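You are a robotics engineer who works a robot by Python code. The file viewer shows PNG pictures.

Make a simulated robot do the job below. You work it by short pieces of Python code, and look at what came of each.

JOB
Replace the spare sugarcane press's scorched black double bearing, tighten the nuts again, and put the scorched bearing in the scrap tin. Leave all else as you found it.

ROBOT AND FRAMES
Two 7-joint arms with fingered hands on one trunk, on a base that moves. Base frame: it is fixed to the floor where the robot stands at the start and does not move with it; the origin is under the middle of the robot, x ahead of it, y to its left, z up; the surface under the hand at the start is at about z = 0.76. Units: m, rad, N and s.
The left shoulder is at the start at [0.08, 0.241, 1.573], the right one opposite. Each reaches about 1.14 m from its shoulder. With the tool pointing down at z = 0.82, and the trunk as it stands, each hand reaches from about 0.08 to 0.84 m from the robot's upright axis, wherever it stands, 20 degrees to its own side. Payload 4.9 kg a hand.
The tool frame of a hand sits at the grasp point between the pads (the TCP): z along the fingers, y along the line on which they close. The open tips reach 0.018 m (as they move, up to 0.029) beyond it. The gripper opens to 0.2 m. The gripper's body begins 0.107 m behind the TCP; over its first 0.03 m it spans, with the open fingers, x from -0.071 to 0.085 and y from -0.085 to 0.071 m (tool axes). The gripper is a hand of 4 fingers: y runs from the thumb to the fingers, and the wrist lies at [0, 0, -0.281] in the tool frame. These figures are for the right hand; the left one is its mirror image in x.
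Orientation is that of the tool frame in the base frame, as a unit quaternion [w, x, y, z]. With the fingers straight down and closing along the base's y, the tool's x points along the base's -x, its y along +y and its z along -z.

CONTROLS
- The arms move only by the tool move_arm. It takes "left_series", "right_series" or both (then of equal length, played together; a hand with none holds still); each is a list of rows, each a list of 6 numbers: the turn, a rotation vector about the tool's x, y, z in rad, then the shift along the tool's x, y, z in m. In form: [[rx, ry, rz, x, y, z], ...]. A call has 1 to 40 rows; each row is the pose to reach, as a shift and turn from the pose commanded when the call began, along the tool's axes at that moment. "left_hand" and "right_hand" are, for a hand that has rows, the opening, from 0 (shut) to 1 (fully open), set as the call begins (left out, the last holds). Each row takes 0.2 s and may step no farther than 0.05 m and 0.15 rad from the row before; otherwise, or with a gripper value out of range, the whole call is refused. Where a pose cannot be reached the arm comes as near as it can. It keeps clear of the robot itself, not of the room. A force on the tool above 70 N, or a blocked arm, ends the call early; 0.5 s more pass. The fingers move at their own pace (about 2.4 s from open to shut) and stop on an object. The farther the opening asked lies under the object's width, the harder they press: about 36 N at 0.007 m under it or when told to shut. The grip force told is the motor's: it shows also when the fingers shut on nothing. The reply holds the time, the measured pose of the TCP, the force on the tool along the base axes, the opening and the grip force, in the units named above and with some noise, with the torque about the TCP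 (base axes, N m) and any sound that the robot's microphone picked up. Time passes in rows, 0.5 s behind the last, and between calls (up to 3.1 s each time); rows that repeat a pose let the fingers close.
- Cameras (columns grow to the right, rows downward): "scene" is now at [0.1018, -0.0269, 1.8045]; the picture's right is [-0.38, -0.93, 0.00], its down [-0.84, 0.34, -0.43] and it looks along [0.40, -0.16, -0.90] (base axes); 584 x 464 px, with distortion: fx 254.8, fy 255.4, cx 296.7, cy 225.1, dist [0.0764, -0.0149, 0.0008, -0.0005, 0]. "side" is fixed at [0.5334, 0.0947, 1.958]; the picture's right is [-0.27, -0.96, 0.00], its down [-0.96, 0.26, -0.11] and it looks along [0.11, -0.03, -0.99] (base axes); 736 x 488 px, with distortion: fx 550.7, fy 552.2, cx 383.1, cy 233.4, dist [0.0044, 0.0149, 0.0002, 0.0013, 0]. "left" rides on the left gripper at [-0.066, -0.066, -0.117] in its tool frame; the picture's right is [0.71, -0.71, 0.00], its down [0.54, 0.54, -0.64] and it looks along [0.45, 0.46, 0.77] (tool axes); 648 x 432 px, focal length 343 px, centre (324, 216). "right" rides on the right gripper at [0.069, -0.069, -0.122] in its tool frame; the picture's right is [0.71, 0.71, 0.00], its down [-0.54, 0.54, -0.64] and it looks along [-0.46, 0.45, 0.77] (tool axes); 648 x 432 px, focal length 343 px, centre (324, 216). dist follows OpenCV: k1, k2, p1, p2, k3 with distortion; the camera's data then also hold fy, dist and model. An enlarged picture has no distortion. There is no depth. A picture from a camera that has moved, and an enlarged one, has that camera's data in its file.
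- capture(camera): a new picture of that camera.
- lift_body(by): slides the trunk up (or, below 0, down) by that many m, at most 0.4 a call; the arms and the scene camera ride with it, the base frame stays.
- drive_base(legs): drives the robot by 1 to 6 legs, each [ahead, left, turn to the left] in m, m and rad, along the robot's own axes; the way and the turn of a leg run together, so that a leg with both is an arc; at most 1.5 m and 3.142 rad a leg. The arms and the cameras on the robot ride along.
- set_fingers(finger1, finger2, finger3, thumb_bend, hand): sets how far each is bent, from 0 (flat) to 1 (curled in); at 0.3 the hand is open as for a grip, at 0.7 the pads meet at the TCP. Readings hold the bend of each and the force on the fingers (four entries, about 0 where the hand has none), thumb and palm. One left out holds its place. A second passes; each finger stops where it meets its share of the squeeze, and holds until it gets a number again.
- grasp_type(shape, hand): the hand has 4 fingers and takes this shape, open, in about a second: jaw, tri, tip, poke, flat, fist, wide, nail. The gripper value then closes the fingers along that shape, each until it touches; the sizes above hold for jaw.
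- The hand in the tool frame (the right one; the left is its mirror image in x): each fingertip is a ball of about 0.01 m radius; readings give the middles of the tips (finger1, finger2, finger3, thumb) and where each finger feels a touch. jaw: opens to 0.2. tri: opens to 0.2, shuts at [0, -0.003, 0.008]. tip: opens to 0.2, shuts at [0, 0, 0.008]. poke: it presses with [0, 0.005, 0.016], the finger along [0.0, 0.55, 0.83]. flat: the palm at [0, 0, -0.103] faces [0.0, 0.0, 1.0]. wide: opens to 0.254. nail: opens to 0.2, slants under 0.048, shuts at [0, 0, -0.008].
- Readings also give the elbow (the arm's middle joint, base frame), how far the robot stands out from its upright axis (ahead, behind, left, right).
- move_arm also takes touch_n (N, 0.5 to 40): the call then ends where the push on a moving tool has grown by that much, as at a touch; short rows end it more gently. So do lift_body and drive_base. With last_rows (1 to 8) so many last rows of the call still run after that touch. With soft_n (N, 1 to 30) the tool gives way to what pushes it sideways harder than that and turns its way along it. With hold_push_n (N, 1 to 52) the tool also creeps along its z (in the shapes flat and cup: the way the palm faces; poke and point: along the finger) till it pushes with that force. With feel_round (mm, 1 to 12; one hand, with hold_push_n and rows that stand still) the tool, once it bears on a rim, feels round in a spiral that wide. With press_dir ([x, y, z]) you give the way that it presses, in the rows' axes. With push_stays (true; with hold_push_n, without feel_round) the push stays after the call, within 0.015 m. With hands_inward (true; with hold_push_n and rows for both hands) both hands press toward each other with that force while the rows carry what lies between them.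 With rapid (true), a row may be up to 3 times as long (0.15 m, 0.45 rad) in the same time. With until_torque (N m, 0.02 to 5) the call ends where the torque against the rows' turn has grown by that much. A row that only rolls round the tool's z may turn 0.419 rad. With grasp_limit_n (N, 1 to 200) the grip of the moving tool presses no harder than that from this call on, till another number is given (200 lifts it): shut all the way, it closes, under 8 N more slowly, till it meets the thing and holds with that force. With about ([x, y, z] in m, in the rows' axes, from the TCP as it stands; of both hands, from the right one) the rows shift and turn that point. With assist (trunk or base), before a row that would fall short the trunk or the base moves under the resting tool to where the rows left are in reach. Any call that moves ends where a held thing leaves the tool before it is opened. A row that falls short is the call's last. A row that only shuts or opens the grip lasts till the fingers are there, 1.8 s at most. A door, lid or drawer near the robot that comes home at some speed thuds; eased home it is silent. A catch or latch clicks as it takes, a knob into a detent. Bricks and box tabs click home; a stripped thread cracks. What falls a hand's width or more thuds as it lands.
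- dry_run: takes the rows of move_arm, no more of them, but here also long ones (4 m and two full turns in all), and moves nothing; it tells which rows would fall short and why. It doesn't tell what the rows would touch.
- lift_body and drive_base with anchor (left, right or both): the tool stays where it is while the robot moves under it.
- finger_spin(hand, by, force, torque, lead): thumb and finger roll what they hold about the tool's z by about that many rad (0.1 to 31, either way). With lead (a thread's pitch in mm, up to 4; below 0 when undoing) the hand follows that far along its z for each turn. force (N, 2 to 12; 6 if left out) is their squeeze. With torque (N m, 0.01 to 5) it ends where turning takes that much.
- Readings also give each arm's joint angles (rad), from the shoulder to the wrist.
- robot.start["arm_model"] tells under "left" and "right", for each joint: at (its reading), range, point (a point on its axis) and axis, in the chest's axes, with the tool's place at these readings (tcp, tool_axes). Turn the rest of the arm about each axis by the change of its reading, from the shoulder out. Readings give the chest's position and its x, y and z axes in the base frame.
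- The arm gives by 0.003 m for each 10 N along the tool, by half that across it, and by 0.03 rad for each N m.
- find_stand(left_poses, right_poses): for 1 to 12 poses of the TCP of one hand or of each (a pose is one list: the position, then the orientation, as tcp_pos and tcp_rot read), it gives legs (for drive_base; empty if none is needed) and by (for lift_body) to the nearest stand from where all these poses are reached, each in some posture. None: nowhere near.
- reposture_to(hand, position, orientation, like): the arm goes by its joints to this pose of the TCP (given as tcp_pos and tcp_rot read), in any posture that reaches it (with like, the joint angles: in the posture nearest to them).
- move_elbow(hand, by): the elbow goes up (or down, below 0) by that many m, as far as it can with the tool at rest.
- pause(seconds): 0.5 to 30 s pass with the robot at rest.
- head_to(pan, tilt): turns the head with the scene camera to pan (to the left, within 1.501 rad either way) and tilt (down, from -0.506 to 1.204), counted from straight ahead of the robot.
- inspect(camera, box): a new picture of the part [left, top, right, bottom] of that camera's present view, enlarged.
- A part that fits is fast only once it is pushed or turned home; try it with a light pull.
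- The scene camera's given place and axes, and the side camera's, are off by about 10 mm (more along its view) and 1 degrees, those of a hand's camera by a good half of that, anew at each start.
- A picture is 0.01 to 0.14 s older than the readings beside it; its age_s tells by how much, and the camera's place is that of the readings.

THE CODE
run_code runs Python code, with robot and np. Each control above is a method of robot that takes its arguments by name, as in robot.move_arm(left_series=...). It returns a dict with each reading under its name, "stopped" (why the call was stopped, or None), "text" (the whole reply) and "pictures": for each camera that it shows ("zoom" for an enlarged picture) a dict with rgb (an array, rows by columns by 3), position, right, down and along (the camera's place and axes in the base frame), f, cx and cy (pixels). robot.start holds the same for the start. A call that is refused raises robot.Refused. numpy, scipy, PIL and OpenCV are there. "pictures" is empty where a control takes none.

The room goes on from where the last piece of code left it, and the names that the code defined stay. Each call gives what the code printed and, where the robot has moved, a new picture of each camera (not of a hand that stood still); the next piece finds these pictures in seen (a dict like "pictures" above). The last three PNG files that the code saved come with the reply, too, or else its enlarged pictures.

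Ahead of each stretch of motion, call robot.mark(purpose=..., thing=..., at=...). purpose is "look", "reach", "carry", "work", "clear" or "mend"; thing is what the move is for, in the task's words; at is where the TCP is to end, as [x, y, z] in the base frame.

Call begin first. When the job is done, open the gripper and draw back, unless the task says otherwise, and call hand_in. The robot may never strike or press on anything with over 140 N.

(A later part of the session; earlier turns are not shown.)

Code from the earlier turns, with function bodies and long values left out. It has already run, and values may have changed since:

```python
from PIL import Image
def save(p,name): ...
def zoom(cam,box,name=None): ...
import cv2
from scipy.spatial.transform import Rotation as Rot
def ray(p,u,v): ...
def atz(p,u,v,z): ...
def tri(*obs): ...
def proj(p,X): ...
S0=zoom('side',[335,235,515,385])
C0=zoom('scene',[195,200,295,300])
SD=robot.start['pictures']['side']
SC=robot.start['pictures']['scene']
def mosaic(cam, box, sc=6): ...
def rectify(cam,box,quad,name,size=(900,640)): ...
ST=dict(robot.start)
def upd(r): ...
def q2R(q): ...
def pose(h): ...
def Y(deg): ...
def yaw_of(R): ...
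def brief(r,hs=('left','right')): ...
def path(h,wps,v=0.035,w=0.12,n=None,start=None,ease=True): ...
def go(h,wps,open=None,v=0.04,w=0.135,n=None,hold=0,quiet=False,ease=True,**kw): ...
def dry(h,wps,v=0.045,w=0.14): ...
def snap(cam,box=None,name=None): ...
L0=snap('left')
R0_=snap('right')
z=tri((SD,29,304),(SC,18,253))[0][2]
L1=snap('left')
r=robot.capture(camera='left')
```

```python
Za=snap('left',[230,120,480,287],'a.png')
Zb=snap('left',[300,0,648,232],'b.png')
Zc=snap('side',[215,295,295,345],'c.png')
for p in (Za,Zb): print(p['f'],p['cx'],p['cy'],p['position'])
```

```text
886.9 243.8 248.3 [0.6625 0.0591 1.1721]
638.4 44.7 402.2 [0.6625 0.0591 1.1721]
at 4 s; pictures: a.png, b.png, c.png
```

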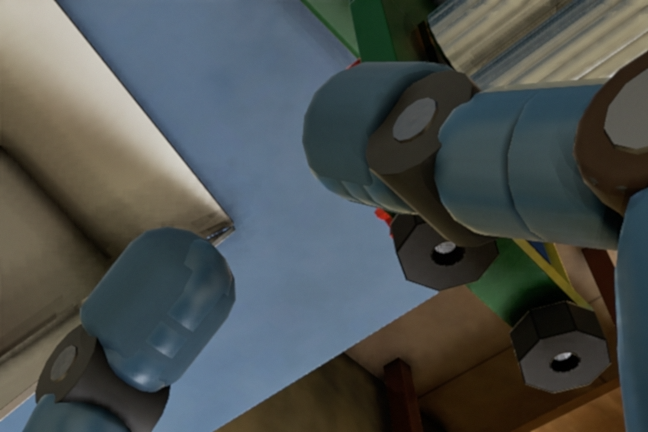

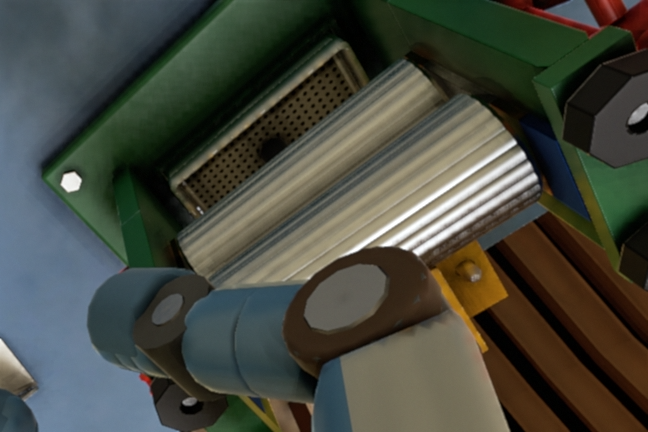

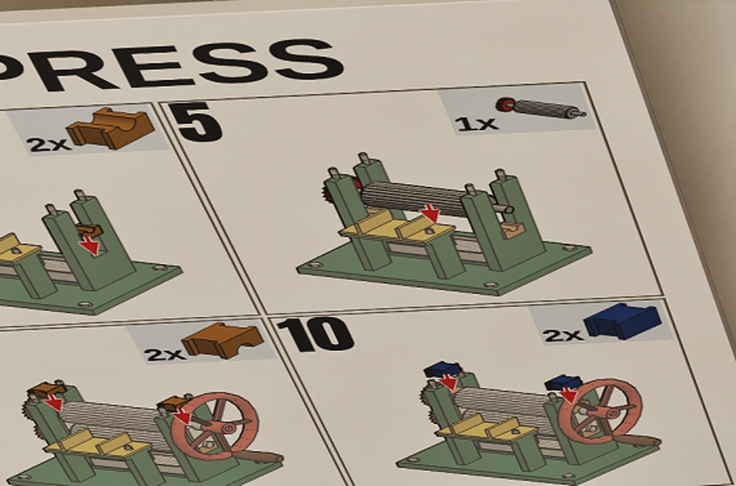

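```python
from scipy.optimize import least_squares
S0['cam']='side';C0['cam']='scene';SD['cam']='side';SC['cam']='scene'
CAL={c:np.zeros(6) for c in('side','scene','left','right')}
def camframe(p,cal=None):
    c=(cal or CAL)[p['cam']]
    M=np.array([p['right'],p['down'],p['along']],float).T
    U,_,Vt=np.linalg.svd(M);M=U@Vt
    return np.array(p['position'])+M@c[:3], M@Rot.from_rotvec(c[3:]).as_matrix()
def nrm(p,u,v):
    if p.get('dist') is not None:
        K=np.array([[p['f'],0,p['cx']],[0,p.get('fy',p['f']),p['cy']],[0,0,1]])
        return cv2.undistortPoints(np.array([[[u,v]]],float),K,np.array(p['dist'],float))[0,0]
    return np.array([(u-p['cx'])/p['f'],(v-p['cy'])/p['f']])
def ray(p,u,v):
    o,M=camframe(p); d=M@np.r_[nrm(p,u,v),1]; return o,d/np.linalg.norm(d)
def proj(p,X,cal=None):
    o,M=camframe(p,cal); d=(np.array(X,float)-o)@M
    return np.stack([p['cx']+p['f']*d[...,0]/d[...,2],p['cy']+p['f']*d[...,1]/d[...,2]],-1)
def onplane(p,u,v,ax,val):
    o,d=ray(p,u,v); return o+d*(val-o[ax])/d[ax]
OBS=[]  # (name,pic,u,v,sigma_px)
def ob(p,sig=1.5,**k):
    for n,(u,v) in k.items(): OBS.append((n,p,u,v,sig))
ob(S0,sLF=(193.5,233),sLN=(225,352),sRF=(482,155),sRN=(515.5,273),bLN=(218,446),bRN=(535,360),bLF=(151,187),bRF=(463,103),pL=(314,402),pR=(446,366))
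ob(C0,sLF=(132,177),sLN=(152,253),sRF=(330.5,108),sRN=(356,179.5),bLN=(214,415),bRN=(441,328),pL=(251,329),pR=(346,294))
ob(Za,2.5,sLF=(445,247),sLN=(563,358)); ob(Zb,2.5,bLF=(71,181),sRF=(637,115),pR=(472,271))
FIX=[] # (pic,u,v,X,sigma)
PRI=[] # functions of points -> residual
PT={}
def bundle(verbose=True):
    names=sorted({o[0] for o in OBS}); cams=list(CAL)
    for n in names:
        if n not in PT:
            oo=[(p,u,v) for m,p,u,v,s in OBS if m==n]
            PT[n]=tri(*oo)[0] if len(oo)>1 else onplane(*oo[0],2,0.78)
    x0=np.r_[np.concatenate([CAL[c] for c in cams]),np.concatenate([PT[n] for n in names])]
    N=[nrm(p,u,v) for n,p,u,v,s in OBS]
    def un(x): return {c:x[6*i:6*i+6] for i,c in enumerate(cams)},{n:x[24+3*i:27+3*i] for i,n in enumerate(names)}
    def res(x):
        cal,P=un(x);R=[];cf={}
        for (n,p,u,v,s),q in zip(OBS,N):
            if id(p) not in cf: cf[id(p)]=camframe(p,cal)
            o,M=cf[id(p)];d=(P[n]-o)@M;R+=list((d[:2]/d[2]-q)*p['f']/s)
        for p,u,v,X,s in FIX: R+=list((proj(p,X,cal)-[u,v])/s)
        for c in cams:
            k=1 if c in('side','scene') else .55
            R+=list(cal[c]/(k*np.array([.008,.008,.014,.012,.012,.012])))
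        for f in PRI: R+=list(np.atleast_1d(f(P)))
        return np.array(R)
    s=least_squares(res,x0,x_scale=0.01); cal,P=un(s.x);CAL.update(cal);PT.update(P)
    if verbose:
        cov=np.sqrt(np.diag(np.linalg.pinv(s.jac.T@s.jac)));cs,ps=un(cov)
        for c in cams: print(c,CAL[c],'+-',cs[c])
        for n in names: print(n,PT[n],'+-',ps[n])
        for i,o in enumerate(OBS):
            e=s.fun[2*i:2*i+2]
            if np.abs(e).max()>1.5: print('  res',o[0],o[1]['cam'],o[1].get('id'),(e*o[4]).round(1))
        k=2*len(OBS)
        if FIX: print('fix res',s.fun[k:k+2*len(FIX)].round(1))
PRI.append(lambda P:np.array([P[a][2]-P['sLF'][2] for a in('sLN','sRF','sRN')]+[P[a][2]-P['bLF'][2] for a in('bLN','bRF','bRN')]+[P['pL'][2]-P['pR'][2]])/0.0003)
bundle()
```

```text
side [-0.003   0.0102  0.0219 -0.0008 -0.0038  0.0046] +- [0.0053 0.0054 0.0097 0.0057 0.0057 0.0068]
scene [-0.      0.0032 -0.0163 -0.0151 -0.0009 -0.0014] +- [0.0062 0.0063 0.0101 0.0079 0.0071 0.0065]
left [-0.0012 -0.0024 -0.012  -0.003   0.0002 -0.0026] +- [0.004  0.0042 0.0063 0.0057 0.0059 0.0054]
right [ 0.  0.  0. -0.  0.  0.] +- [0.0044 0.0044 0.0077 0.0066 0.0066 0.0066]
bLF [0.5457 0.1539 0.771 ] +- [0.0054 0.0058 0.0115]
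bLN [0.3762 0.1564 0.771 ] +- [0.0066 0.0059 0.0115]
bRF [ 0.5432 -0.0554  0.771 ] +- [0.0056 0.0054 0.0115]
bRN [ 0.3735 -0.0532  0.771 ] +- [0.0066 0.0054 0.0115]
pL [0.3999 0.091  0.8834] +- [0.006  0.0051 0.009 ]
pR [0.399  0.0116 0.8834] +- [0.006 0.005 0.009]
sLF [0.513  0.1286 0.9856] +- [0.0049 0.005  0.0074]
sLN [0.449  0.1295 0.9856] +- [0.0053 0.005  0.0075]
sRF [ 0.5108 -0.0282  0.9856] +- [0.0049 0.0047 0.0075]
sRN [ 0.4473 -0.0279  0.9856] +- [0.0053 0.0047 0.0075]
at 4 s; pictures: none, as the robot has not moved
```

```python
AM=robot.start['arm_model']
def fk(h,q,dz=0):
    m=AM[h];R=np.eye(3);t=np.zeros(3);pts=[]
    for i in range(7):
        a=np.array(m['axis'][i]);a=a/np.linalg.norm(a);p=np.array(m['point'][i])
        pts.append(R@p+t)
        Ri=Rot.from_rotvec(a*(q[i]-m['at'][i])).as_matrix()
        t=R@(p-Ri@p)+t;R=R@Ri
    C=np.array(ST['chest axes']).T;c=np.array(ST['chest position'])+[0,0,dz]
    return C@(R@m['tcp']+t)+c, C@R@np.array(m['tool_axes']).T, [C@p+c for p in pts]
print(fk('left',ST['left_joint angles'])[:2],pose('left')[0])
def ik(h,p,R,q0,dz=0,ew=None):
    lo,hi=np.array(AM[h]['range']).T
    def f(q):
        a,b,pts=fk(h,q,dz)
        e=np.r_[(a-p)*10,Rot.from_matrix(b@R.as_matrix().T).as_rotvec()*3,(q-q0)*0.003]
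        return e if ew is None else np.r_[e,(pts[3][1]-ew)*0.3]
    s=least_squares(f,np.clip(q0,lo+1e-3,hi-1e-3),bounds=(lo,hi));return s.x,np.linalg.norm(s.fun[:6]),fk(h,s.x,dz)[2][3]
q0=np.array(ST['left_joint angles'])
for P in [(0.513,0.129,1.03),(0.449,0.129,1.03),(0.449,0.129,0.985),(0.66,0.1,0.77)]:
    for ew in (0.05,0.15,0.25,0.35,0.45):
        q,e,el=ik('left',np.array(P),Y(0),q0 if ew<0.2 else np.array([0,0.5,-0.5,1.9,0.3,-1.9,0.5]),ew=ew);print(P,q.round(2),round(e,3),el.round(2))
```

```text
(array([0.5917, 0.1263, 1.0595]), array([[-1.    , -0.0016,  0.0044],
       [-0.0016,  1.    ,  0.002 ],
       [-0.0044,  0.002 , -1.    ]])) [0.5977 0.1242 1.0559]
(0.513, 0.129, 1.03) [-1.51  0.44  1.55  2.05 -0.49 -2.01  1.32] 0.0 [0.13 0.05 1.17]
(0.513, 0.129, 1.03) [-1.51  0.44  1.55  2.05 -0.49 -2.01  1.32] 0.003 [0.13 0.05 1.17]
(0.513, 0.129, 1.03) [ 1.01  0.44 -1.55  2.05  0.49 -2.01  2.32] 0.003 [0.21 0.38 1.17]
(0.513, 0.129, 1.03) [ 1.01  0.44 -1.55  2.05  0.49 -2.01  2.32] 0.001 [0.22 0.38 1.17]
(0.513, 0.129, 1.03) [ 0.99  0.68 -1.69  2.05  0.71 -1.86  2.55] 0.0 [0.26 0.45 1.22]
(0.449, 0.129, 1.03) [-1.83  0.47  1.84  2.19 -0.5  -2.01  1.3 ] 0.0 [0.07 0.04 1.17]
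(0.449, 0.129, 1.03) [-1.83  0.47  1.84  2.19 -0.5  -2.01  1.3 ] 0.003 [0.07 0.04 1.17]
(0.449, 0.129, 1.03) [ 1.31 -0.47 -1.3   2.19 -0.5  -2.01  1.3 ] 0.006 [0.07 0.05 1.17]
(0.449, 0.129, 1.03) [ 1.31 -0.46 -1.3   2.19 -0.49 -2.01  1.31] 0.009 [0.07 0.05 1.17]
(0.449, 0.129, 1.03) [ 1.3  -0.46 -1.3   2.19 -0.49 -2.01  1.31] 0.012 [0.07 0.05 1.17]
(0.449, 0.129, 0.985) [-1.87  0.51  1.94  2.12 -0.49 -1.88  1.28] 0.0 [0.06 0.03 1.17]
(0.449, 0.129, 0.985) [-1.87  0.51  1.94  2.12 -0.49 -1.88  1.29] 0.003 [0.06 0.03 1.17]
(0.449, 0.129, 0.985) [ 0.66 -0.16 -0.86  2.12 -0.14 -2.01  1.7 ] 0.007 [0.06 0.19 1.13]
(0.449, 0.129, 0.985) [-1.61 -0.29  1.12  2.12  0.28 -1.98  2.19] 0.0 [0.12 0.35 1.14]
(0.449, 0.129, 0.985) [-1.87 -0.52  1.2   2.12  0.51 -1.87  2.46] 0.001 [0.18 0.43 1.18]
(0.66, 0.1, 0.77) [-0.89  0.65  1.41  1.   -0.69 -1.22  1.37] 0.0 [0.29 0.05 1.22]
(0.66, 0.1, 0.77) [-0.55  0.4   0.53  1.   -0.2  -1.36  1.67] 0.0 [0.27 0.15 1.18]
(0.66, 0.1, 0.77) [ 0.16  0.43 -0.69  1.    0.27 -1.35  1.99] 0.0 [0.29 0.25 1.18]
(0.66, 0.1, 0.77) [ 0.41  0.84 -1.76  1.    0.98 -1.07  2.39] 0.0 [0.39 0.33 1.27]
(0.66, 0.1, 0.77) [ 0.4   0.87 -1.82  1.01  1.04 -1.04  2.41] 0.002 [0.4  0.33 1.28]
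at 4 s; pictures: none, as the robot has not moved
```

```python
robot.mark(purpose='reach',thing='far left nut',at=[0.513,0.129,0.985])
r=upd(robot.lift_body(by=0.09,anchor='left')); brief(r); print(ST['left_joint angles'],ST['left_elbow'],ST['left_fingertips'],ST['chest position'])
L2=snap('left')
dry('left',[((0.513,0.129,1.03),Y(-22))])
```

```text
t 5.9 stopped: None
  left p [0.5975 0.1244 1.0555] yaw -0.0 z [ 0.  0. -1.] F [-0.4, -0.3, 0.5] T [-0.03, 0.0, 0.02] w 0.0499 g 0.0 ff [0.1, 0.0, 0.1, 0.1, 0.0, 0.0]
  right p [ 0.699  -0.2738  1.2035] yaw -0.0 z [ 0.     0.002 -1.   ] F [0.2, 0.4, -0.4] T [0.02, -0.02, -0.02] w 0.2001 g 0.1 ff [0.0, 0.0, 0.0, 0.0, 0.0, 0.1]
[-1.213, 0.447, 1.306, 1.747, -0.449, -1.841, 1.375] [0.1887, 0.0633, 1.266] [[-0.1462, 0.0, -0.0126], [0.0007, 0.0341, 0.0087], [0.1456, 0.0, -0.013], [-0.0002, -0.0338, 0.0077]] [0.0075, -0.003, 1.6624]
every row is in reach
left fingertips at the last pose, as now bent (base frame): [[0.648, 0.076, 1.044], [0.525, 0.162, 1.023], [0.377, 0.185, 1.044], [0.5, 0.099, 1.023]]
at 6 s; pictures: scene, right, side
```

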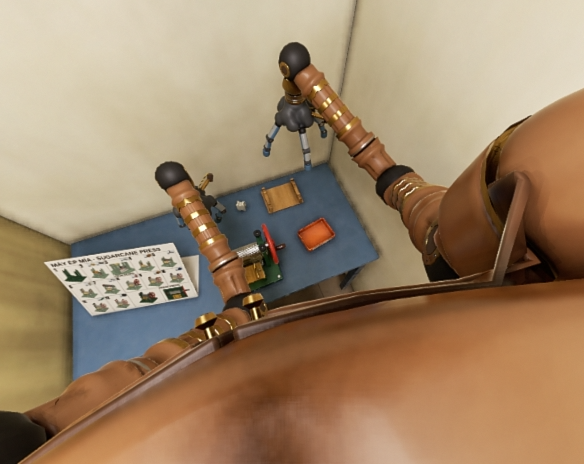

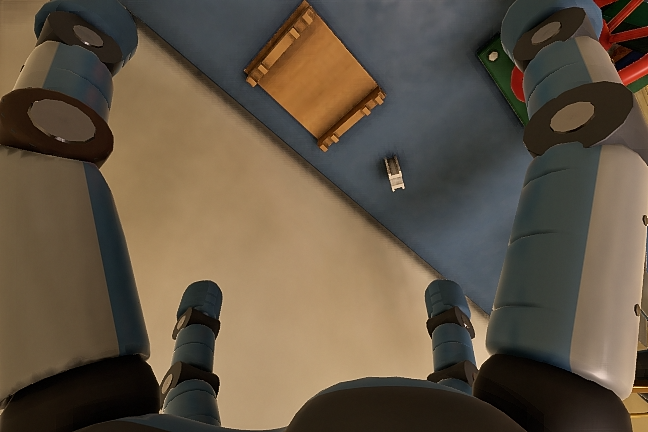

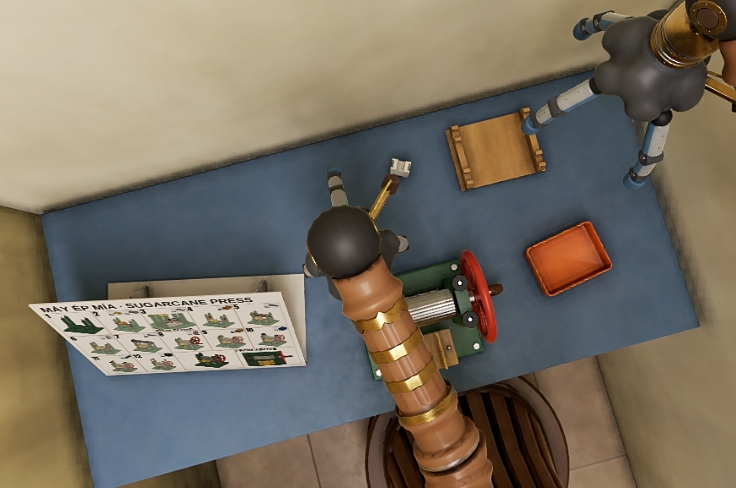

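```python
def ortho(p,z,xr,yr,s=8000):
    # top view: up = +x, left = +y
    xs=np.arange(xr[1],xr[0],-1/s);ys=np.arange(yr[1],yr[0],-1/s)
    G=np.stack([*np.meshgrid(xs,ys,indexing='ij'),np.full((len(xs),len(ys)),z)],-1)
    uv=proj(p,G).astype(np.float32)
    return cv2.remap(np.ascontiguousarray(p['rgb']),uv[...,0],uv[...,1],cv2.INTER_CUBIC)
def gam(im,g=0.6): return (255*(im/255.)**g).astype(np.uint8)
im=gam(ortho(S0,0.988,(0.42,0.545),(-0.08,0.17),5000)); Image.fromarray(im).save('a.png')
q0=np.array(ST['left_joint angles'])
for ew in (0.25,0.32,0.38):
    q,e,el=ik('left',np.array((0.513,0.129,1.035)),Y(-20),np.array([0.5,0.3,-1.0,1.9,0.3,-1.9,1.8]),ew=ew);print(q.round(2),e,el)
    print(np.array([np.r_[fk('left',q0+(q-q0)*t)[0],fk('left',q0+(q-q0)*t)[1][:,2]] for t in np.linspace(0,1,7)]).round(3))
```

```text
[ 1.21  0.05 -1.5   1.91  0.06 -1.91  1.53] 6.0703175741759454e-05 [0.1287 0.2497 1.2165]
[[ 0.593  0.125  1.059  0.003  0.002 -1.   ]
 [ 0.666  0.179  1.124  0.155  0.072 -0.985]
 [ 0.687  0.224  1.15   0.219  0.147 -0.965]
 [ 0.669  0.248  1.135  0.21   0.19  -0.959]
 [ 0.623  0.241  1.095  0.15   0.182 -0.972]
 [ 0.564  0.201  1.054  0.07   0.115 -0.991]
 [ 0.513  0.129  1.035 -0.     0.    -1.   ]]
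[ 1.21  0.24 -1.64  1.91  0.25 -1.88  1.74] 1.5773109990905357e-05 [0.1554 0.32   1.2276]
[[ 0.593  0.125  1.059  0.003  0.002 -1.   ]
 [ 0.682  0.149  1.142  0.192  0.023 -0.981]
 [ 0.72   0.174  1.188  0.297  0.065 -0.953]
 [ 0.716  0.19   1.187  0.317  0.1   -0.943]
 [ 0.676  0.191  1.147  0.263  0.107 -0.959]
 [ 0.605  0.173  1.088  0.149  0.075 -0.986]
 [ 0.513  0.129  1.035 -0.     0.    -1.   ]]
[ 1.15  0.41 -1.72  1.91  0.42 -1.82  1.92] 8.35544930452204e-06 [0.189  0.3799 1.2506]
[[ 0.593  0.125  1.059  0.003  0.002 -1.   ]
 [ 0.696  0.12   1.159  0.229 -0.025 -0.973]
 [ 0.747  0.123  1.228  0.37  -0.018 -0.929]
 [ 0.754  0.127  1.244  0.417  0.001 -0.909]
 [ 0.719  0.132  1.203  0.367  0.019 -0.93 ]
 [ 0.64   0.136  1.123  0.223  0.024 -0.974]
 [ 0.513  0.129  1.035 -0.     0.    -1.   ]]
at 6 s; pictures: a.png
```

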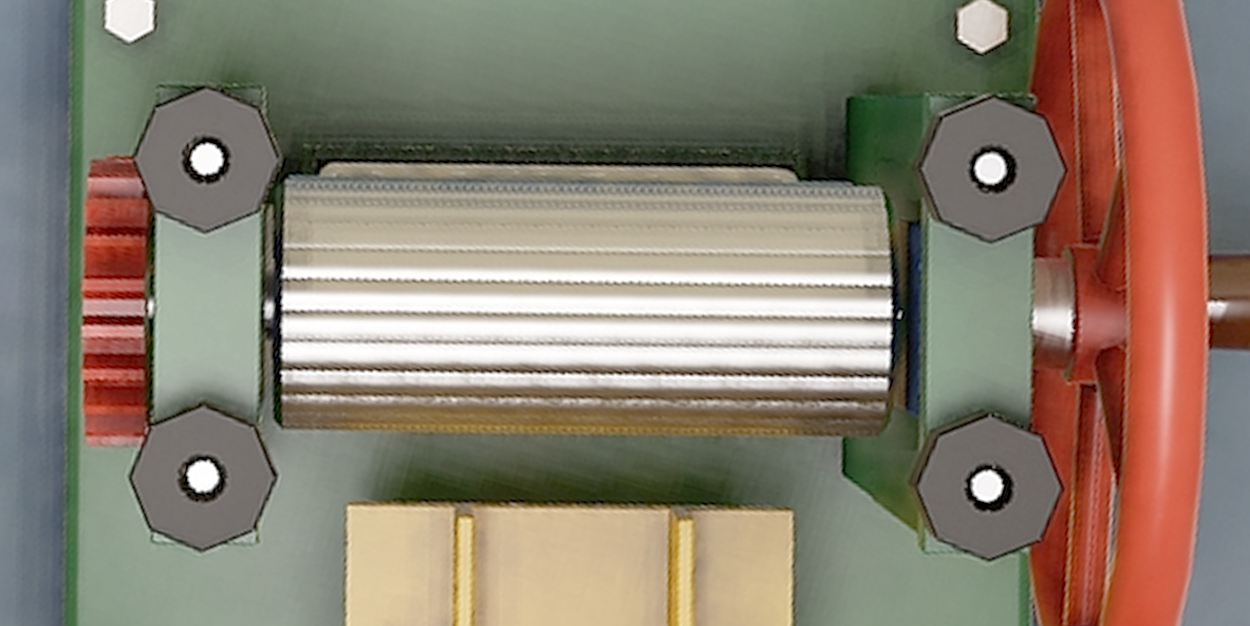

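```python
r=upd(robot.move_elbow(hand='left',by=-0.05)); brief(r,('left',)); print(ST['left_joint angles'],ST['left_elbow'])
r=go('left',[((0.513,0.129,1.03),Y(-23))],v=0.03); print(ST['left_joint angles'],ST['left_elbow'],ST['left_fingertips'],ST['chest position'])
L3=snap('left'); Z3=snap('left',[220,130,460,290],'a.png')
```

```text
t 7.2 stopped: None
  left p [0.5968 0.1257 1.0567] yaw 0.1 z [-0.004  0.004 -1.   ] F [-0.1, -0.2, 0.2] T [0.0, -0.01, -0.01] w 0.0499 g 0.0 ff [0.0, 0.0, 0.0, 0.0, 0.0, 0.0]
   ['left hand out of reach, approached as far as the arm can: row 1']
[-0.955, 0.271, 0.881, 1.749, -0.223, -1.913, 1.587] [0.1895, 0.1388, 1.2406]
t 8.5 stopped: None
  left p [0.5154 0.1269 1.0277] yaw -23.1 z [ 0.002 -0.    -1.   ] F [-0.3, -0.1, -0.1] T [-0.01, 0.03, 0.0] w 0.0499 g 0.2 ff [0.1, 0.0, 0.0, 0.0, 0.0, 0.0]
   ["left joints allow a turn about the tool's z of: [4.363, -1.571]"]
[-1.065, -0.005, 0.808, 1.906, 0.007, -1.895, 1.428] [0.1203, 0.2321, 1.2145] [[-0.1462, 0.0, -0.0126], [0.0007, 0.0341, 0.0087], [0.1456, 0.0, -0.013], [-0.0002, -0.0338, 0.0077]] [0.0068, -0.0031, 1.6615]
at 8 s; pictures: scene, left, side, a.png
```

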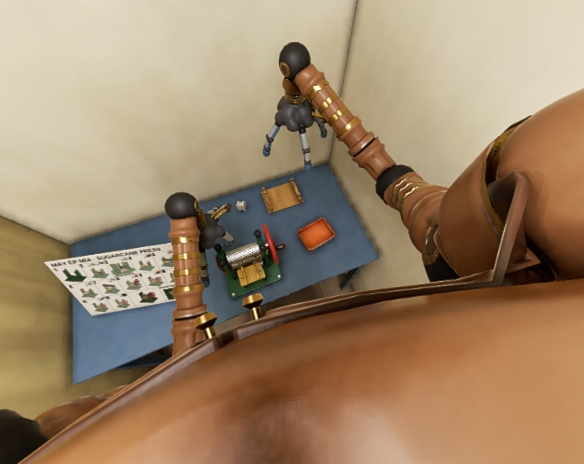

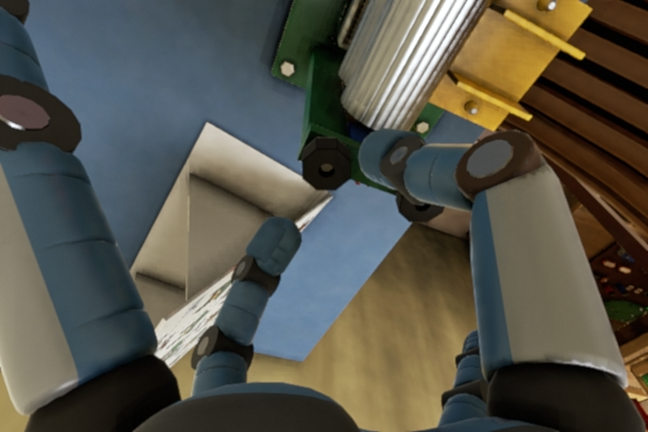

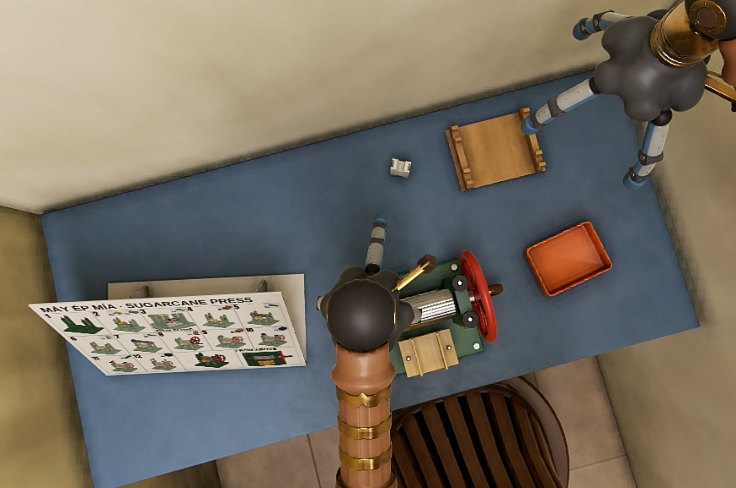

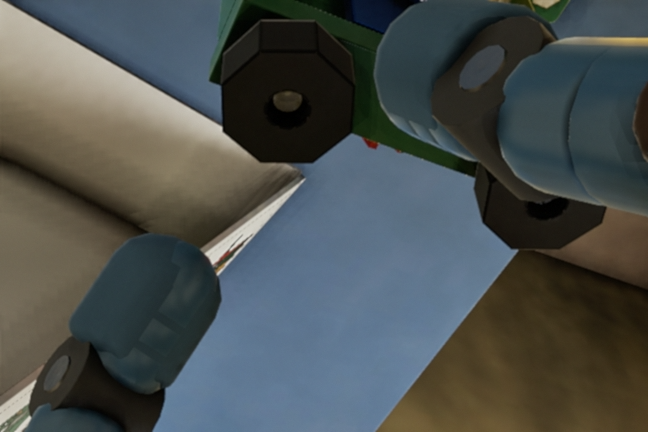

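```python
from PIL import ImageDraw
def ball(p,X,r):
    o,M=camframe(p);d=X-o;L=np.linalg.norm(d);d=d/L
    a=np.cross(d,[1,0,0]);a/=np.linalg.norm(a);b=np.cross(d,a);rr=r*np.sqrt(1-(r/L)**2);c=X-d*r*r/L
    return np.array([c+rr*(np.cos(t)*a+np.sin(t)*b) for t in np.linspace(0,2*np.pi,40)])
def show(p,name,lines=(),pts=(),g=0.7,sc=2,tips=False,grid=False):
    im=Image.fromarray(gam(np.asarray(p['rgb']),g));im=im.resize((im.width*sc,im.height*sc),Image.BICUBIC);d=ImageDraw.Draw(im)
    lines=list(lines);pts=list(pts)
    if tips:
        P,R=p['tcp']
        for t in p['tips'][[1,3]]: lines.append(ball(p,P+R.apply(t),0.01));pts.append(P+R.apply(t))
    for L in lines:
        uv=(proj(p,np.array(L))+0.0)*sc;d.line([tuple(x) for x in uv],fill=(0,255,0),width=1)
    for X in pts:
        u,v=proj(p,X)*sc;d.line([(u-5,v),(u+5,v)],fill=(255,0,255));d.line([(u,v-5),(u,v+5)],fill=(255,0,255))
    im.save(name)
Z4=snap('left',[230,105,440,290]); show(Z4,'a.png',pts=[PT['sLF']],tips=True)
Z5=snap('left',[260,0,600,227]); show(Z5,'b.png',pts=list(PT.values()))
```

```text
at 8 s; pictures: a.png, b.png
```

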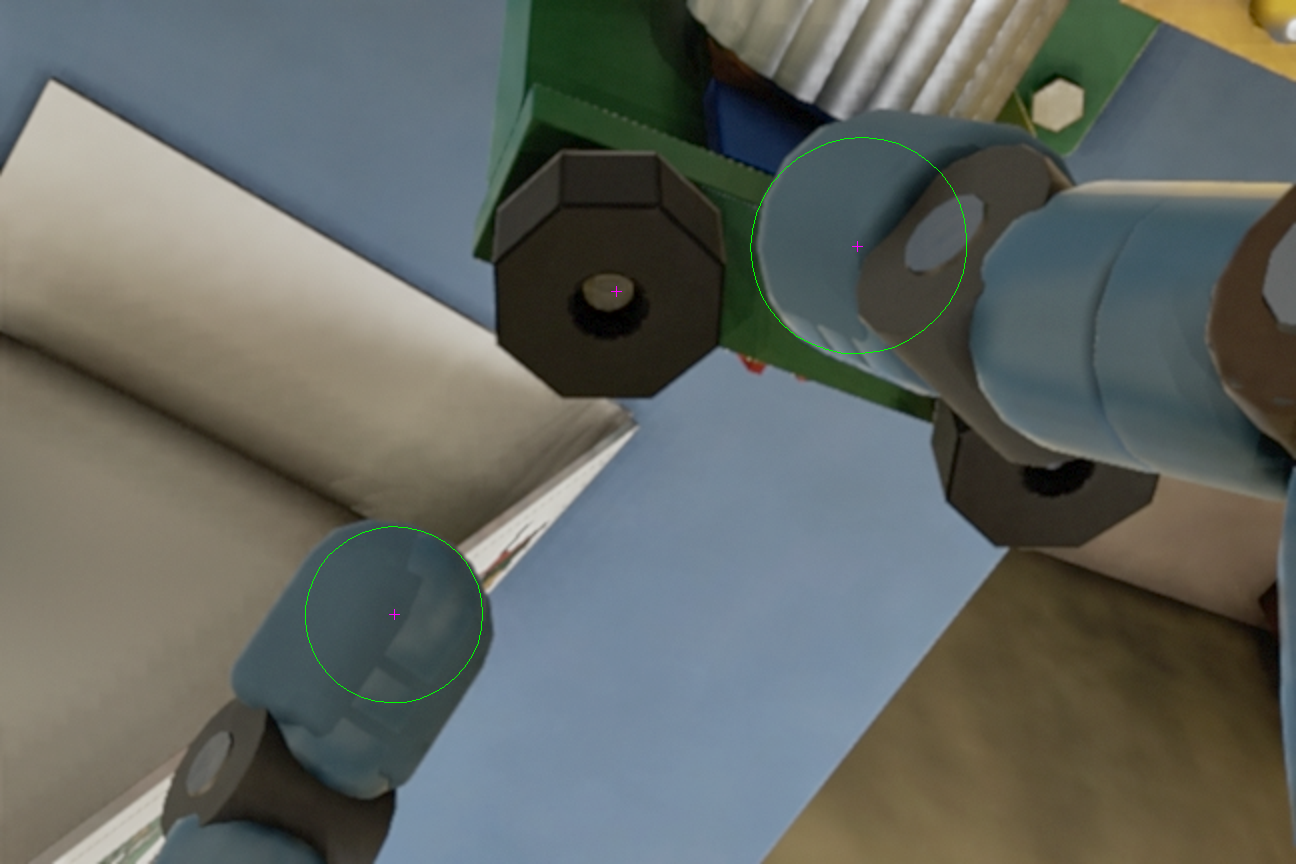

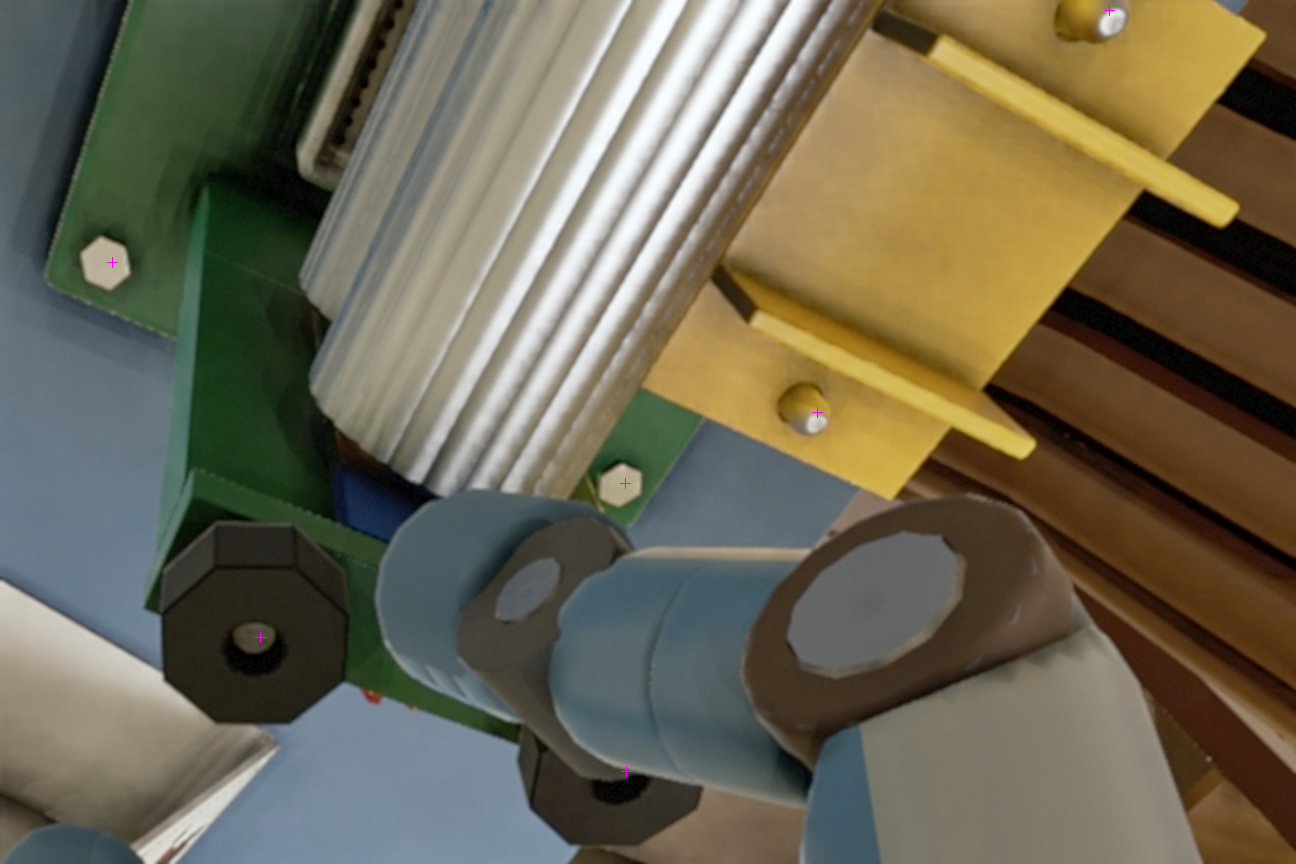

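```python
for i in range(4):
    p=robot.capture(camera='left')['pictures']['left']; print(p['position'],p['right'],p['down'],p['along'])
for p in [L0,L1,L2,L3,Z4,R0_]:
    P,R=p['tcp']; print(R.inv().apply(p['position']-P),R.inv().apply(p['right']),R.inv().apply(p['down']),R.inv().apply(p['along']))
print(ST['left_tcp_rot'],ST['left_tcp_pos'])
Z6=snap('left',[180,230,330,380],'a.png');Z7=snap('left',[350,100,560,240],'b.png')
show(L0,'c.png',tips=True)
```

```text
[0.5492 0.0418 1.144 ] [-0.9271 -0.3749 -0.0009] [-0.2885  0.7119  0.6403] [-0.2395  0.5938 -0.7681]
[0.5492 0.0418 1.144 ] [-0.9271 -0.3749 -0.0009] [-0.2885  0.7119  0.6403] [-0.2395  0.5938 -0.7681]
[0.5492 0.0418 1.144 ] [-0.9271 -0.3749 -0.0009] [-0.2885  0.7119  0.6403] [-0.2395  0.5938 -0.7681]
[0.5492 0.0418 1.144 ] [-0.9271 -0.3749 -0.0009] [-0.2885  0.7119  0.6403] [-0.2395  0.5938 -0.7681]
[-0.0642 -0.0654 -0.1176] [ 0.7071 -0.7071 -0.0004] [ 0.5401  0.5405 -0.6452] [0.4564 0.4559 0.764 ]
[-0.0648 -0.0651 -0.1162] [ 0.7068 -0.7074  0.0004] [ 0.5409  0.54   -0.6449] [0.456  0.4561 0.7642]
[-0.0649 -0.0651 -0.1161] [ 0.7067 -0.7075 -0.0001] [ 0.5406  0.5399 -0.6453] [0.4566 0.4559 0.7639]
[-0.0647 -0.065  -0.1162] [ 0.7061 -0.7082 -0.0008] [ 0.5431  0.5422 -0.6411] [0.4545 0.4522 0.7674]
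[-0.0647 -0.065  -0.1162] [ 0.7061 -0.7082 -0.0008] [ 0.5431  0.5422 -0.6411] [0.4545 0.4522 0.7674]
[ 0.0699 -0.0684 -0.1217] [ 0.7058  0.7084 -0.001 ] [-0.543   0.5401 -0.6429] [-0.455   0.4544  0.7659]
[0.001, 0.2, 0.98, 0.0] [0.5154, 0.1269, 1.0277]
at 8 s; pictures: a.png, b.png, c.png
```

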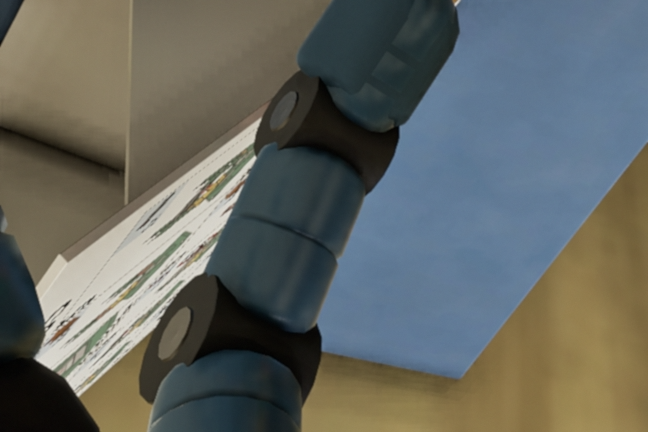

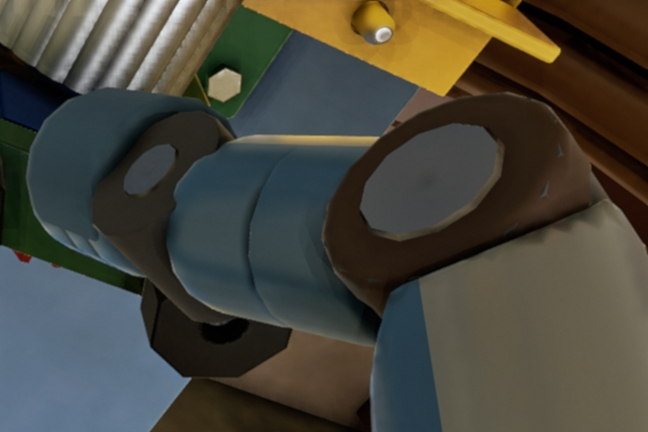

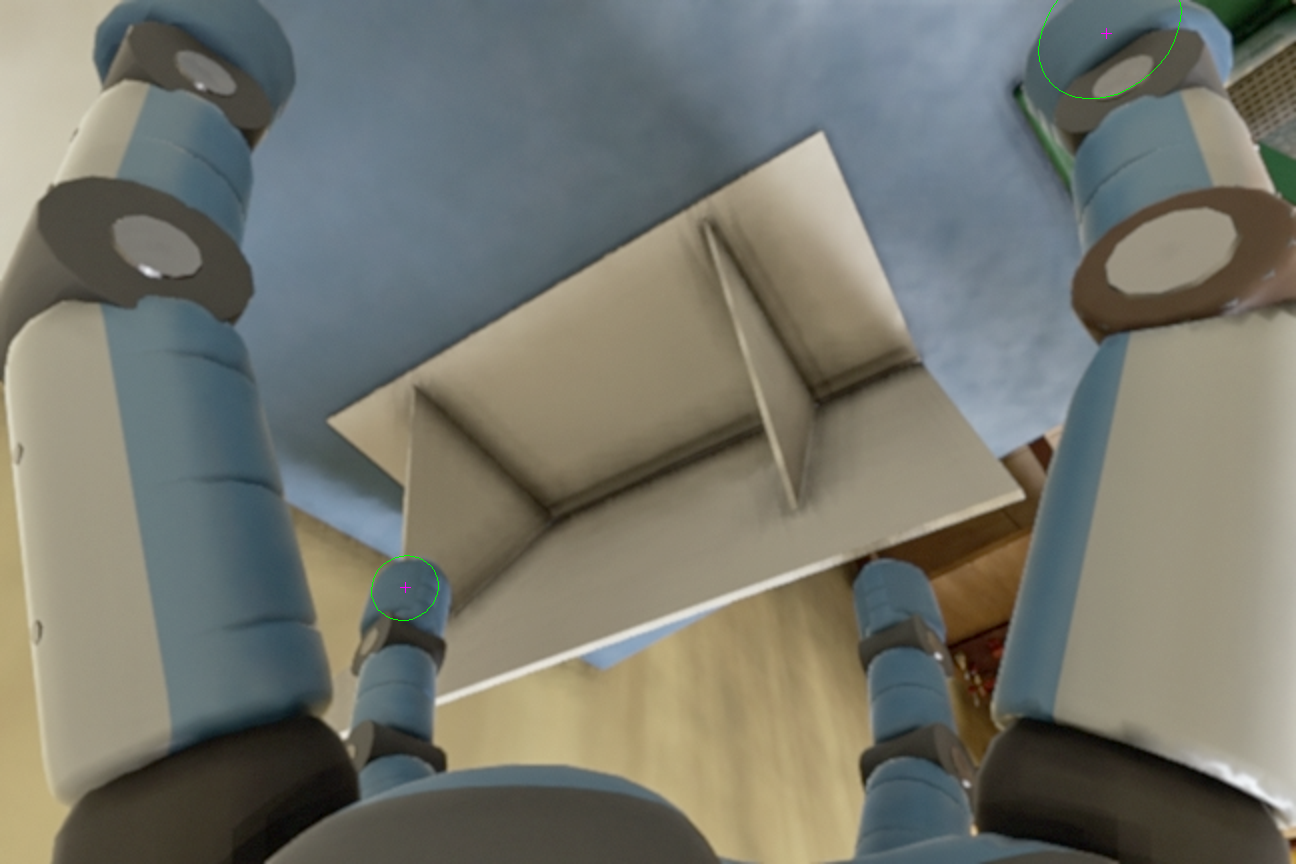

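```python
a=gam(np.asarray(L0['rgb'])).mean(2);b=gam(np.asarray(R0_['rgb'])).mean(2)[:,::-1]
ea=cv2.Canny(cv2.GaussianBlur(a.astype(np.uint8),(0,0),1),20,50);eb=cv2.Canny(cv2.GaussianBlur(b.astype(np.uint8),(0,0),1),20,50)
im=np.stack([ea,eb,eb],-1);Image.fromarray(im).resize((1296,864),Image.NEAREST).save('a.png')
```

```text
at 8 s; pictures: a.png
```

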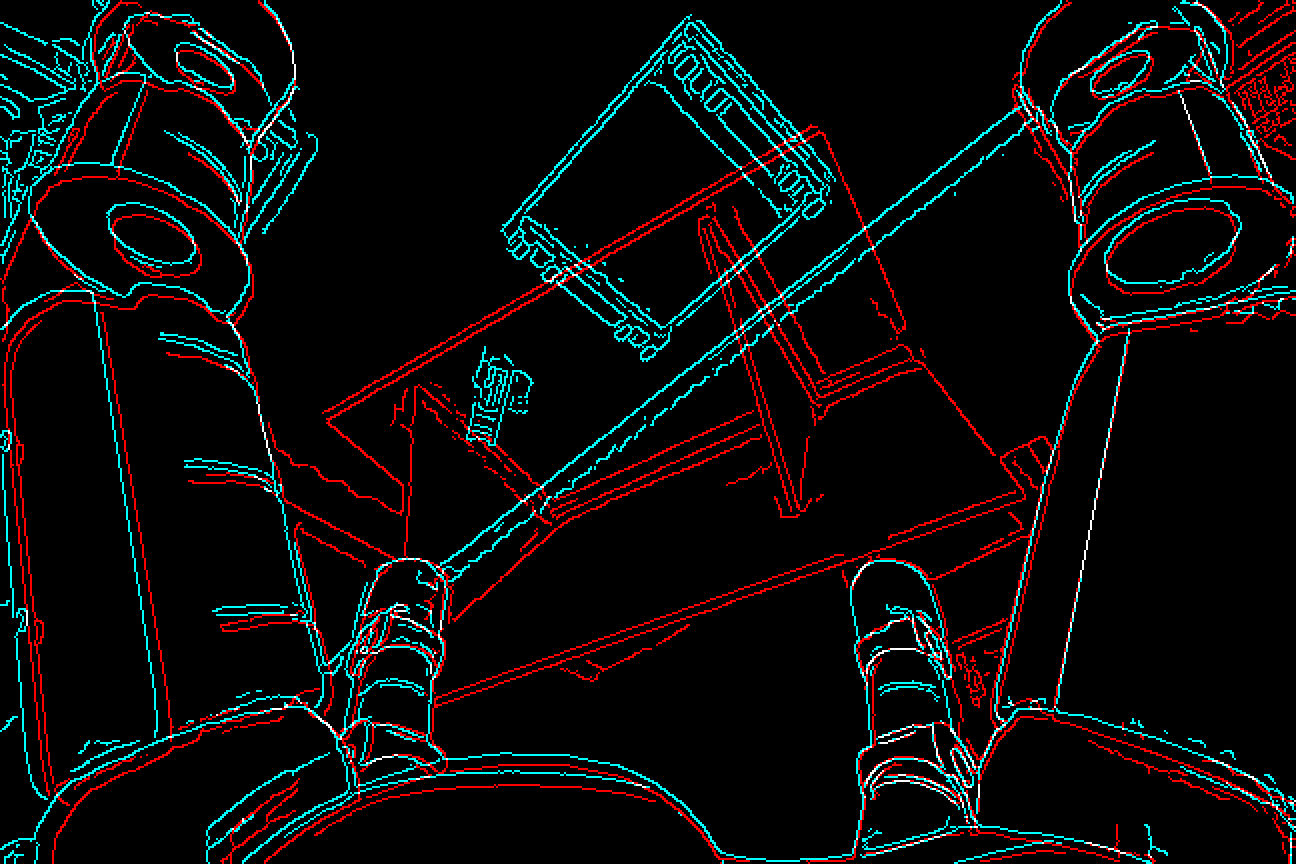

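```python
s2=np.sqrt(.5);al=np.array([0.456,0.456,0.7643]);al/=np.linalg.norm(al)
ML=np.array([[s2,-s2,0],np.cross(al,[s2,-s2,0]),al]).T
alr=al*[-1,1,1];MR=np.array([[s2,s2,0],np.cross(alr,[s2,s2,0]),alr]).T
MOUNT={'left':(np.array([-0.0650,-0.0650,-0.1162]),ML),'right':(np.array([0.0690,-0.0690,-0.1217]),MR)}
def toolpose(p):
    o,M=camframe(p,{p['cam']:np.zeros(6)});t,Mm=MOUNT[p['cam']];R=M@Mm.T
    return o-R@t,Rot.from_matrix(R)
def T2W(p,x):
    P,R=toolpose(p);return P+R.apply(x)
print(toolpose(Z4)[0],Z4['tcp'][0],toolpose(R0_)[0],R0_['tcp'][0])
def ob2(p,sig=1.5,**k): ob(p,sig,**{n:(u/2,v/2) for n,(u,v) in k.items()})
ob2(Z5,1.2,bLF=(105,263),bLN=(620,486),pL=(817,422),pR=(1111,22)); ob2(Z4,2,sLF=(608,291))
FIX+=[(Z4,390/2,615/2,T2W(Z4,[0,0.034,0.008]),4),(Z4,872/2,238/2,T2W(Z4,[0,-0.034,0.008]),6),
 (L0,403/2,598/2,T2W(L0,[0,0.11,0.008]),1.5),(L0,897/2,598/2,T2W(L0,[0.11,0,0.008]),1.5),
 (R0_,648-402/2,598/2,T2W(R0_,[0,0.11,0.008]),1.5),(R0_,648-896/2,598/2,T2W(R0_,[-0.11,0,0.008]),1.5)]
bundle()
V=np.array([(562,206),(660,206),(722,262),(720,348),(651,397),(563,397),(497,346),(496,261)])/2
for z in (0.984,0.986,0.988,0.99,0.992):
    Q=np.array([onplane(Z4,u,v,2,z) for u,v in V]);print(z,Q.mean(0),np.linalg.norm(Q-Q.mean(0),axis=1).mean())
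```

```text
[0.5151 0.1264 1.0273] [0.5154 0.1269 1.0277] [ 0.6981 -0.2725  1.1138] [ 0.6992 -0.2728  1.114 ]
side [-0.0015  0.0097  0.0241 -0.0008 -0.0048  0.0103] +- [0.0043 0.0044 0.0067 0.0044 0.0046 0.0053]
scene [-0.0003  0.004  -0.012  -0.0152 -0.0019  0.0038] +- [0.0056 0.0059 0.0073 0.0062 0.0062 0.0054]
left [-0.0013 -0.003  -0.0111 -0.0028  0.0012 -0.0011] +- [0.001  0.001  0.0014 0.0042 0.0042 0.004 ]
right [ 0.0003 -0.0016 -0.0034  0.0007  0.0001 -0.    ] +- [0.0016 0.0015 0.0018 0.0063 0.0061 0.0052]
bLF [0.547  0.1537 0.7726] +- [0.0012 0.0015 0.0038]
bLN [0.378  0.1571 0.7726] +- [0.0017 0.0017 0.0038]
bRF [ 0.543  -0.0549  0.7726] +- [0.002  0.0022 0.0038]
bRN [ 0.3741 -0.0516  0.7726] +- [0.0022 0.0021 0.0038]
pL [0.4007 0.0918 0.8863] +- [0.0015 0.0013 0.0024]
pR [0.3995 0.0129 0.8862] +- [0.0017 0.0014 0.0024]
sLF [0.514  0.1282 0.9856] +- [0.0008 0.0009 0.0013]
sLN [0.45   0.1294 0.9856] +- [0.0013 0.0011 0.0013]
sRF [ 0.511  -0.028   0.9856] +- [0.0014 0.0014 0.0013]
sRN [ 0.4475 -0.0273  0.9856] +- [0.0016 0.0015 0.0014]
  res pR left 5 [-0.5  5.5]
fix res [ 0.4  0.1 -0.5  0.6  0.2 -0.3  0.4 -0.1  0.1 -0.  -0.1 -0. ]
0.984 [0.5128 0.131  0.984 ] 0.014909514827237135
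0.986 [0.5133 0.1298 0.986 ] 0.014730545910279554
0.988 [0.5138 0.1286 0.988 ] 0.01455157699332196
0.99 [0.5143 0.1275 0.99  ] 0.014372608076364386
0.992 [0.5148 0.1263 0.992 ] 0.014193639159406827
at 8 s; pictures: none, as the robot has not moved
```

```python
print('board corner',tri((L0,512,247),(SD,281,291.5)))
print('board base corner',tri((L0,411,65.5),(SD,304,274.5),(L3,207,122)))
def height(p,u,v,XY):
    o,d=ray(p,u,v);t=((np.array(XY)[:2]-o[:2])@d[:2])/(d[:2]@d[:2]);return o+t*d
A=onplane(Z4,562/2,206/2,2,0.9887);print(A,height(Z4,563/2,152/2,A))
print('cap',onplane(Z4,537/2,118/2,2,0.977),onplane(Z4,476/2,255/2,2,0.977)); print(height(Z4,537/2,86/2,onplane(Z4,537/2,118/2,2,0.977)))
for zz in (0.9,0.92,0.93,0.94): print(zz,atz(S0,499,49,zz),atz(S0,584,349,zz))
print('hub',tri((S0,517,201),(C0,378,167)))
print('roller corners',onplane(S0,225,232,2,0.925),onplane(S0,246,325,2,0.925),onplane(S0,445,174,2,0.925),onplane(S0,471,262,2,0.925))
```

```text
board corner (array([0.5793, 0.2648, 1.0212]), [0.0009, 0.0009])
board base corner (array([0.6166, 0.255 , 0.7579]), [0.0008, 0.001, 0.0018])
[0.524  0.118  0.9887] [0.5241 0.118  0.9756]
cap [0.5287 0.1144 0.977 ] [0.5292 0.1345 0.977 ]
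[0.5289 0.1145 0.9685]
0.9 [ 0.5654 -0.0671  0.9   ] [ 0.3889 -0.0637  0.9   ]
0.92 [ 0.5647 -0.0639  0.92  ] [ 0.3916 -0.0606  0.92  ]
0.93 [ 0.5643 -0.0623  0.93  ] [ 0.3929 -0.059   0.93  ]
0.94 [ 0.5639 -0.0607  0.94  ] [ 0.3943 -0.0574  0.94  ]
hub (array([ 0.4798, -0.048 ,  0.9188]), [0.0008, 0.0008])
roller corners [0.5086 0.1135 0.925 ] [0.4563 0.1164 0.925 ] [ 0.5057 -0.0136  0.925 ] [ 0.4551 -0.0135  0.925 ]
at 8 s; pictures: none, as the robot has not moved
```

```python
robot.mark(purpose='reach',thing='far left nut',at=[0.514,0.1282,0.9915])
r=go('left',[((0.514,0.1282,1.01),Y(-23.5)),((0.514,0.1282,0.9915),Y(-23.5))],open=0.04,v=0.015)
Z8=snap('left',[230,130,440,290]); show(Z8,'a.png',pts=[PT['sLF']],tips=True)
robot.mark(purpose='work',thing='far left nut',at=[0.514,0.1282,0.9925])
r=upd(robot.finger_spin(hand='left',by=-1.2,force=10,lead=-1.5)); print(r['text'])
Z9=snap('left',[230,130,440,290]); show(Z9,'b.png',pts=[PT['sLF']],tips=True)
```

```text
t 9.8 stopped: None
  left p [0.5122 0.129  0.9926] yaw -23.7 z [-0.002  0.    -1.   ] F [0.3, 0.0, -0.4] T [-0.01, 0.04, 0.0] w 0.0386 g 0.1 ff [0.0, 0.0, 0.0, 0.1, 0.0, 0.1]
   ["left joints allow a turn about the tool's z of: [4.363, -1.571]"]
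t: 25.1
left_tcp_pos: [0.5154, 0.1249, 0.9926]
left_tcp_rot: [0.0, 0.131, 0.991, 0.001]
left_force: [0.8, 0.6, -0.4]
left_mean force: [-0.2, -0.05, 0.03]
left_ft_torque: [0.0, 0.0, 0.02]
left_width: 0.0325
left_grasp_force: 0.0
left_shape: tip
left_bend: [0.0, 0.64, 0.0, 0.63]
left_finger forces: [0.0, 0.1, 0.0, 0.0, 0.0, 0.1]
left_fingertips: [[-0.145, 0.0006, -0.0136], [-0.0001, 0.0249, 0.0082], [0.1454, -0.0006, -0.0127], [0.0, -0.0256, 0.0079]]
left_joint angles: [-0.958, -0.016, 0.689, 1.831, 0.009, -1.815, 1.58]
left_elbow: [0.1152, 0.2364, 1.2145]
right_tcp_pos: [0.6987, -0.2717, 1.2036]
right_tcp_rot: [0.0, 0.0, 1.0, 0.001]
right_force: [-0.6, -0.2, -0.6]
right_mean force: [0.04, 0.06, -0.01]
right_ft_torque: [-0.01, -0.01, 0.01]
right_width: 0.2001
right_grasp_force: 0.0
right_shape: jaw
right_bend: [0.3, 0.3, 0.3, 0.3]
right_finger forces: [0.1, 0.1, 0.0, 0.0, 0.0, 0.0]
right_fingertips: [[0.1098, 0.0005, 0.0082], [0.0, 0.1088, 0.0079], [-0.1087, -0.0004, 0.0078], [0.0008, -0.1101, 0.0083]]
right_joint angles: [0.717, 0.712, -0.986, 1.669, 0.648, -2.018, -1.119]
right_elbow: [0.337, -0.4186, 1.3369]
trunk travel left (down, up): [-0.681, 0.159]
robot x, y, heading: [-0.0005, -0.0028, -0.002]
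stands out: [0.819, 0.3, 0.348, 0.506]
chest position: [0.0069, -0.0014, 1.6618]
chest axes: [[1.0, 0.0, -0.0037], [0.0, 1.0, 0.0009], [0.0037, -0.0009, 1.0]]
head pan, tilt: [-0.389, 1.121]
fingers rolled: -1.204
strokes: 2
at 25 s; pictures: scene, left, side, a.png, b.png
```

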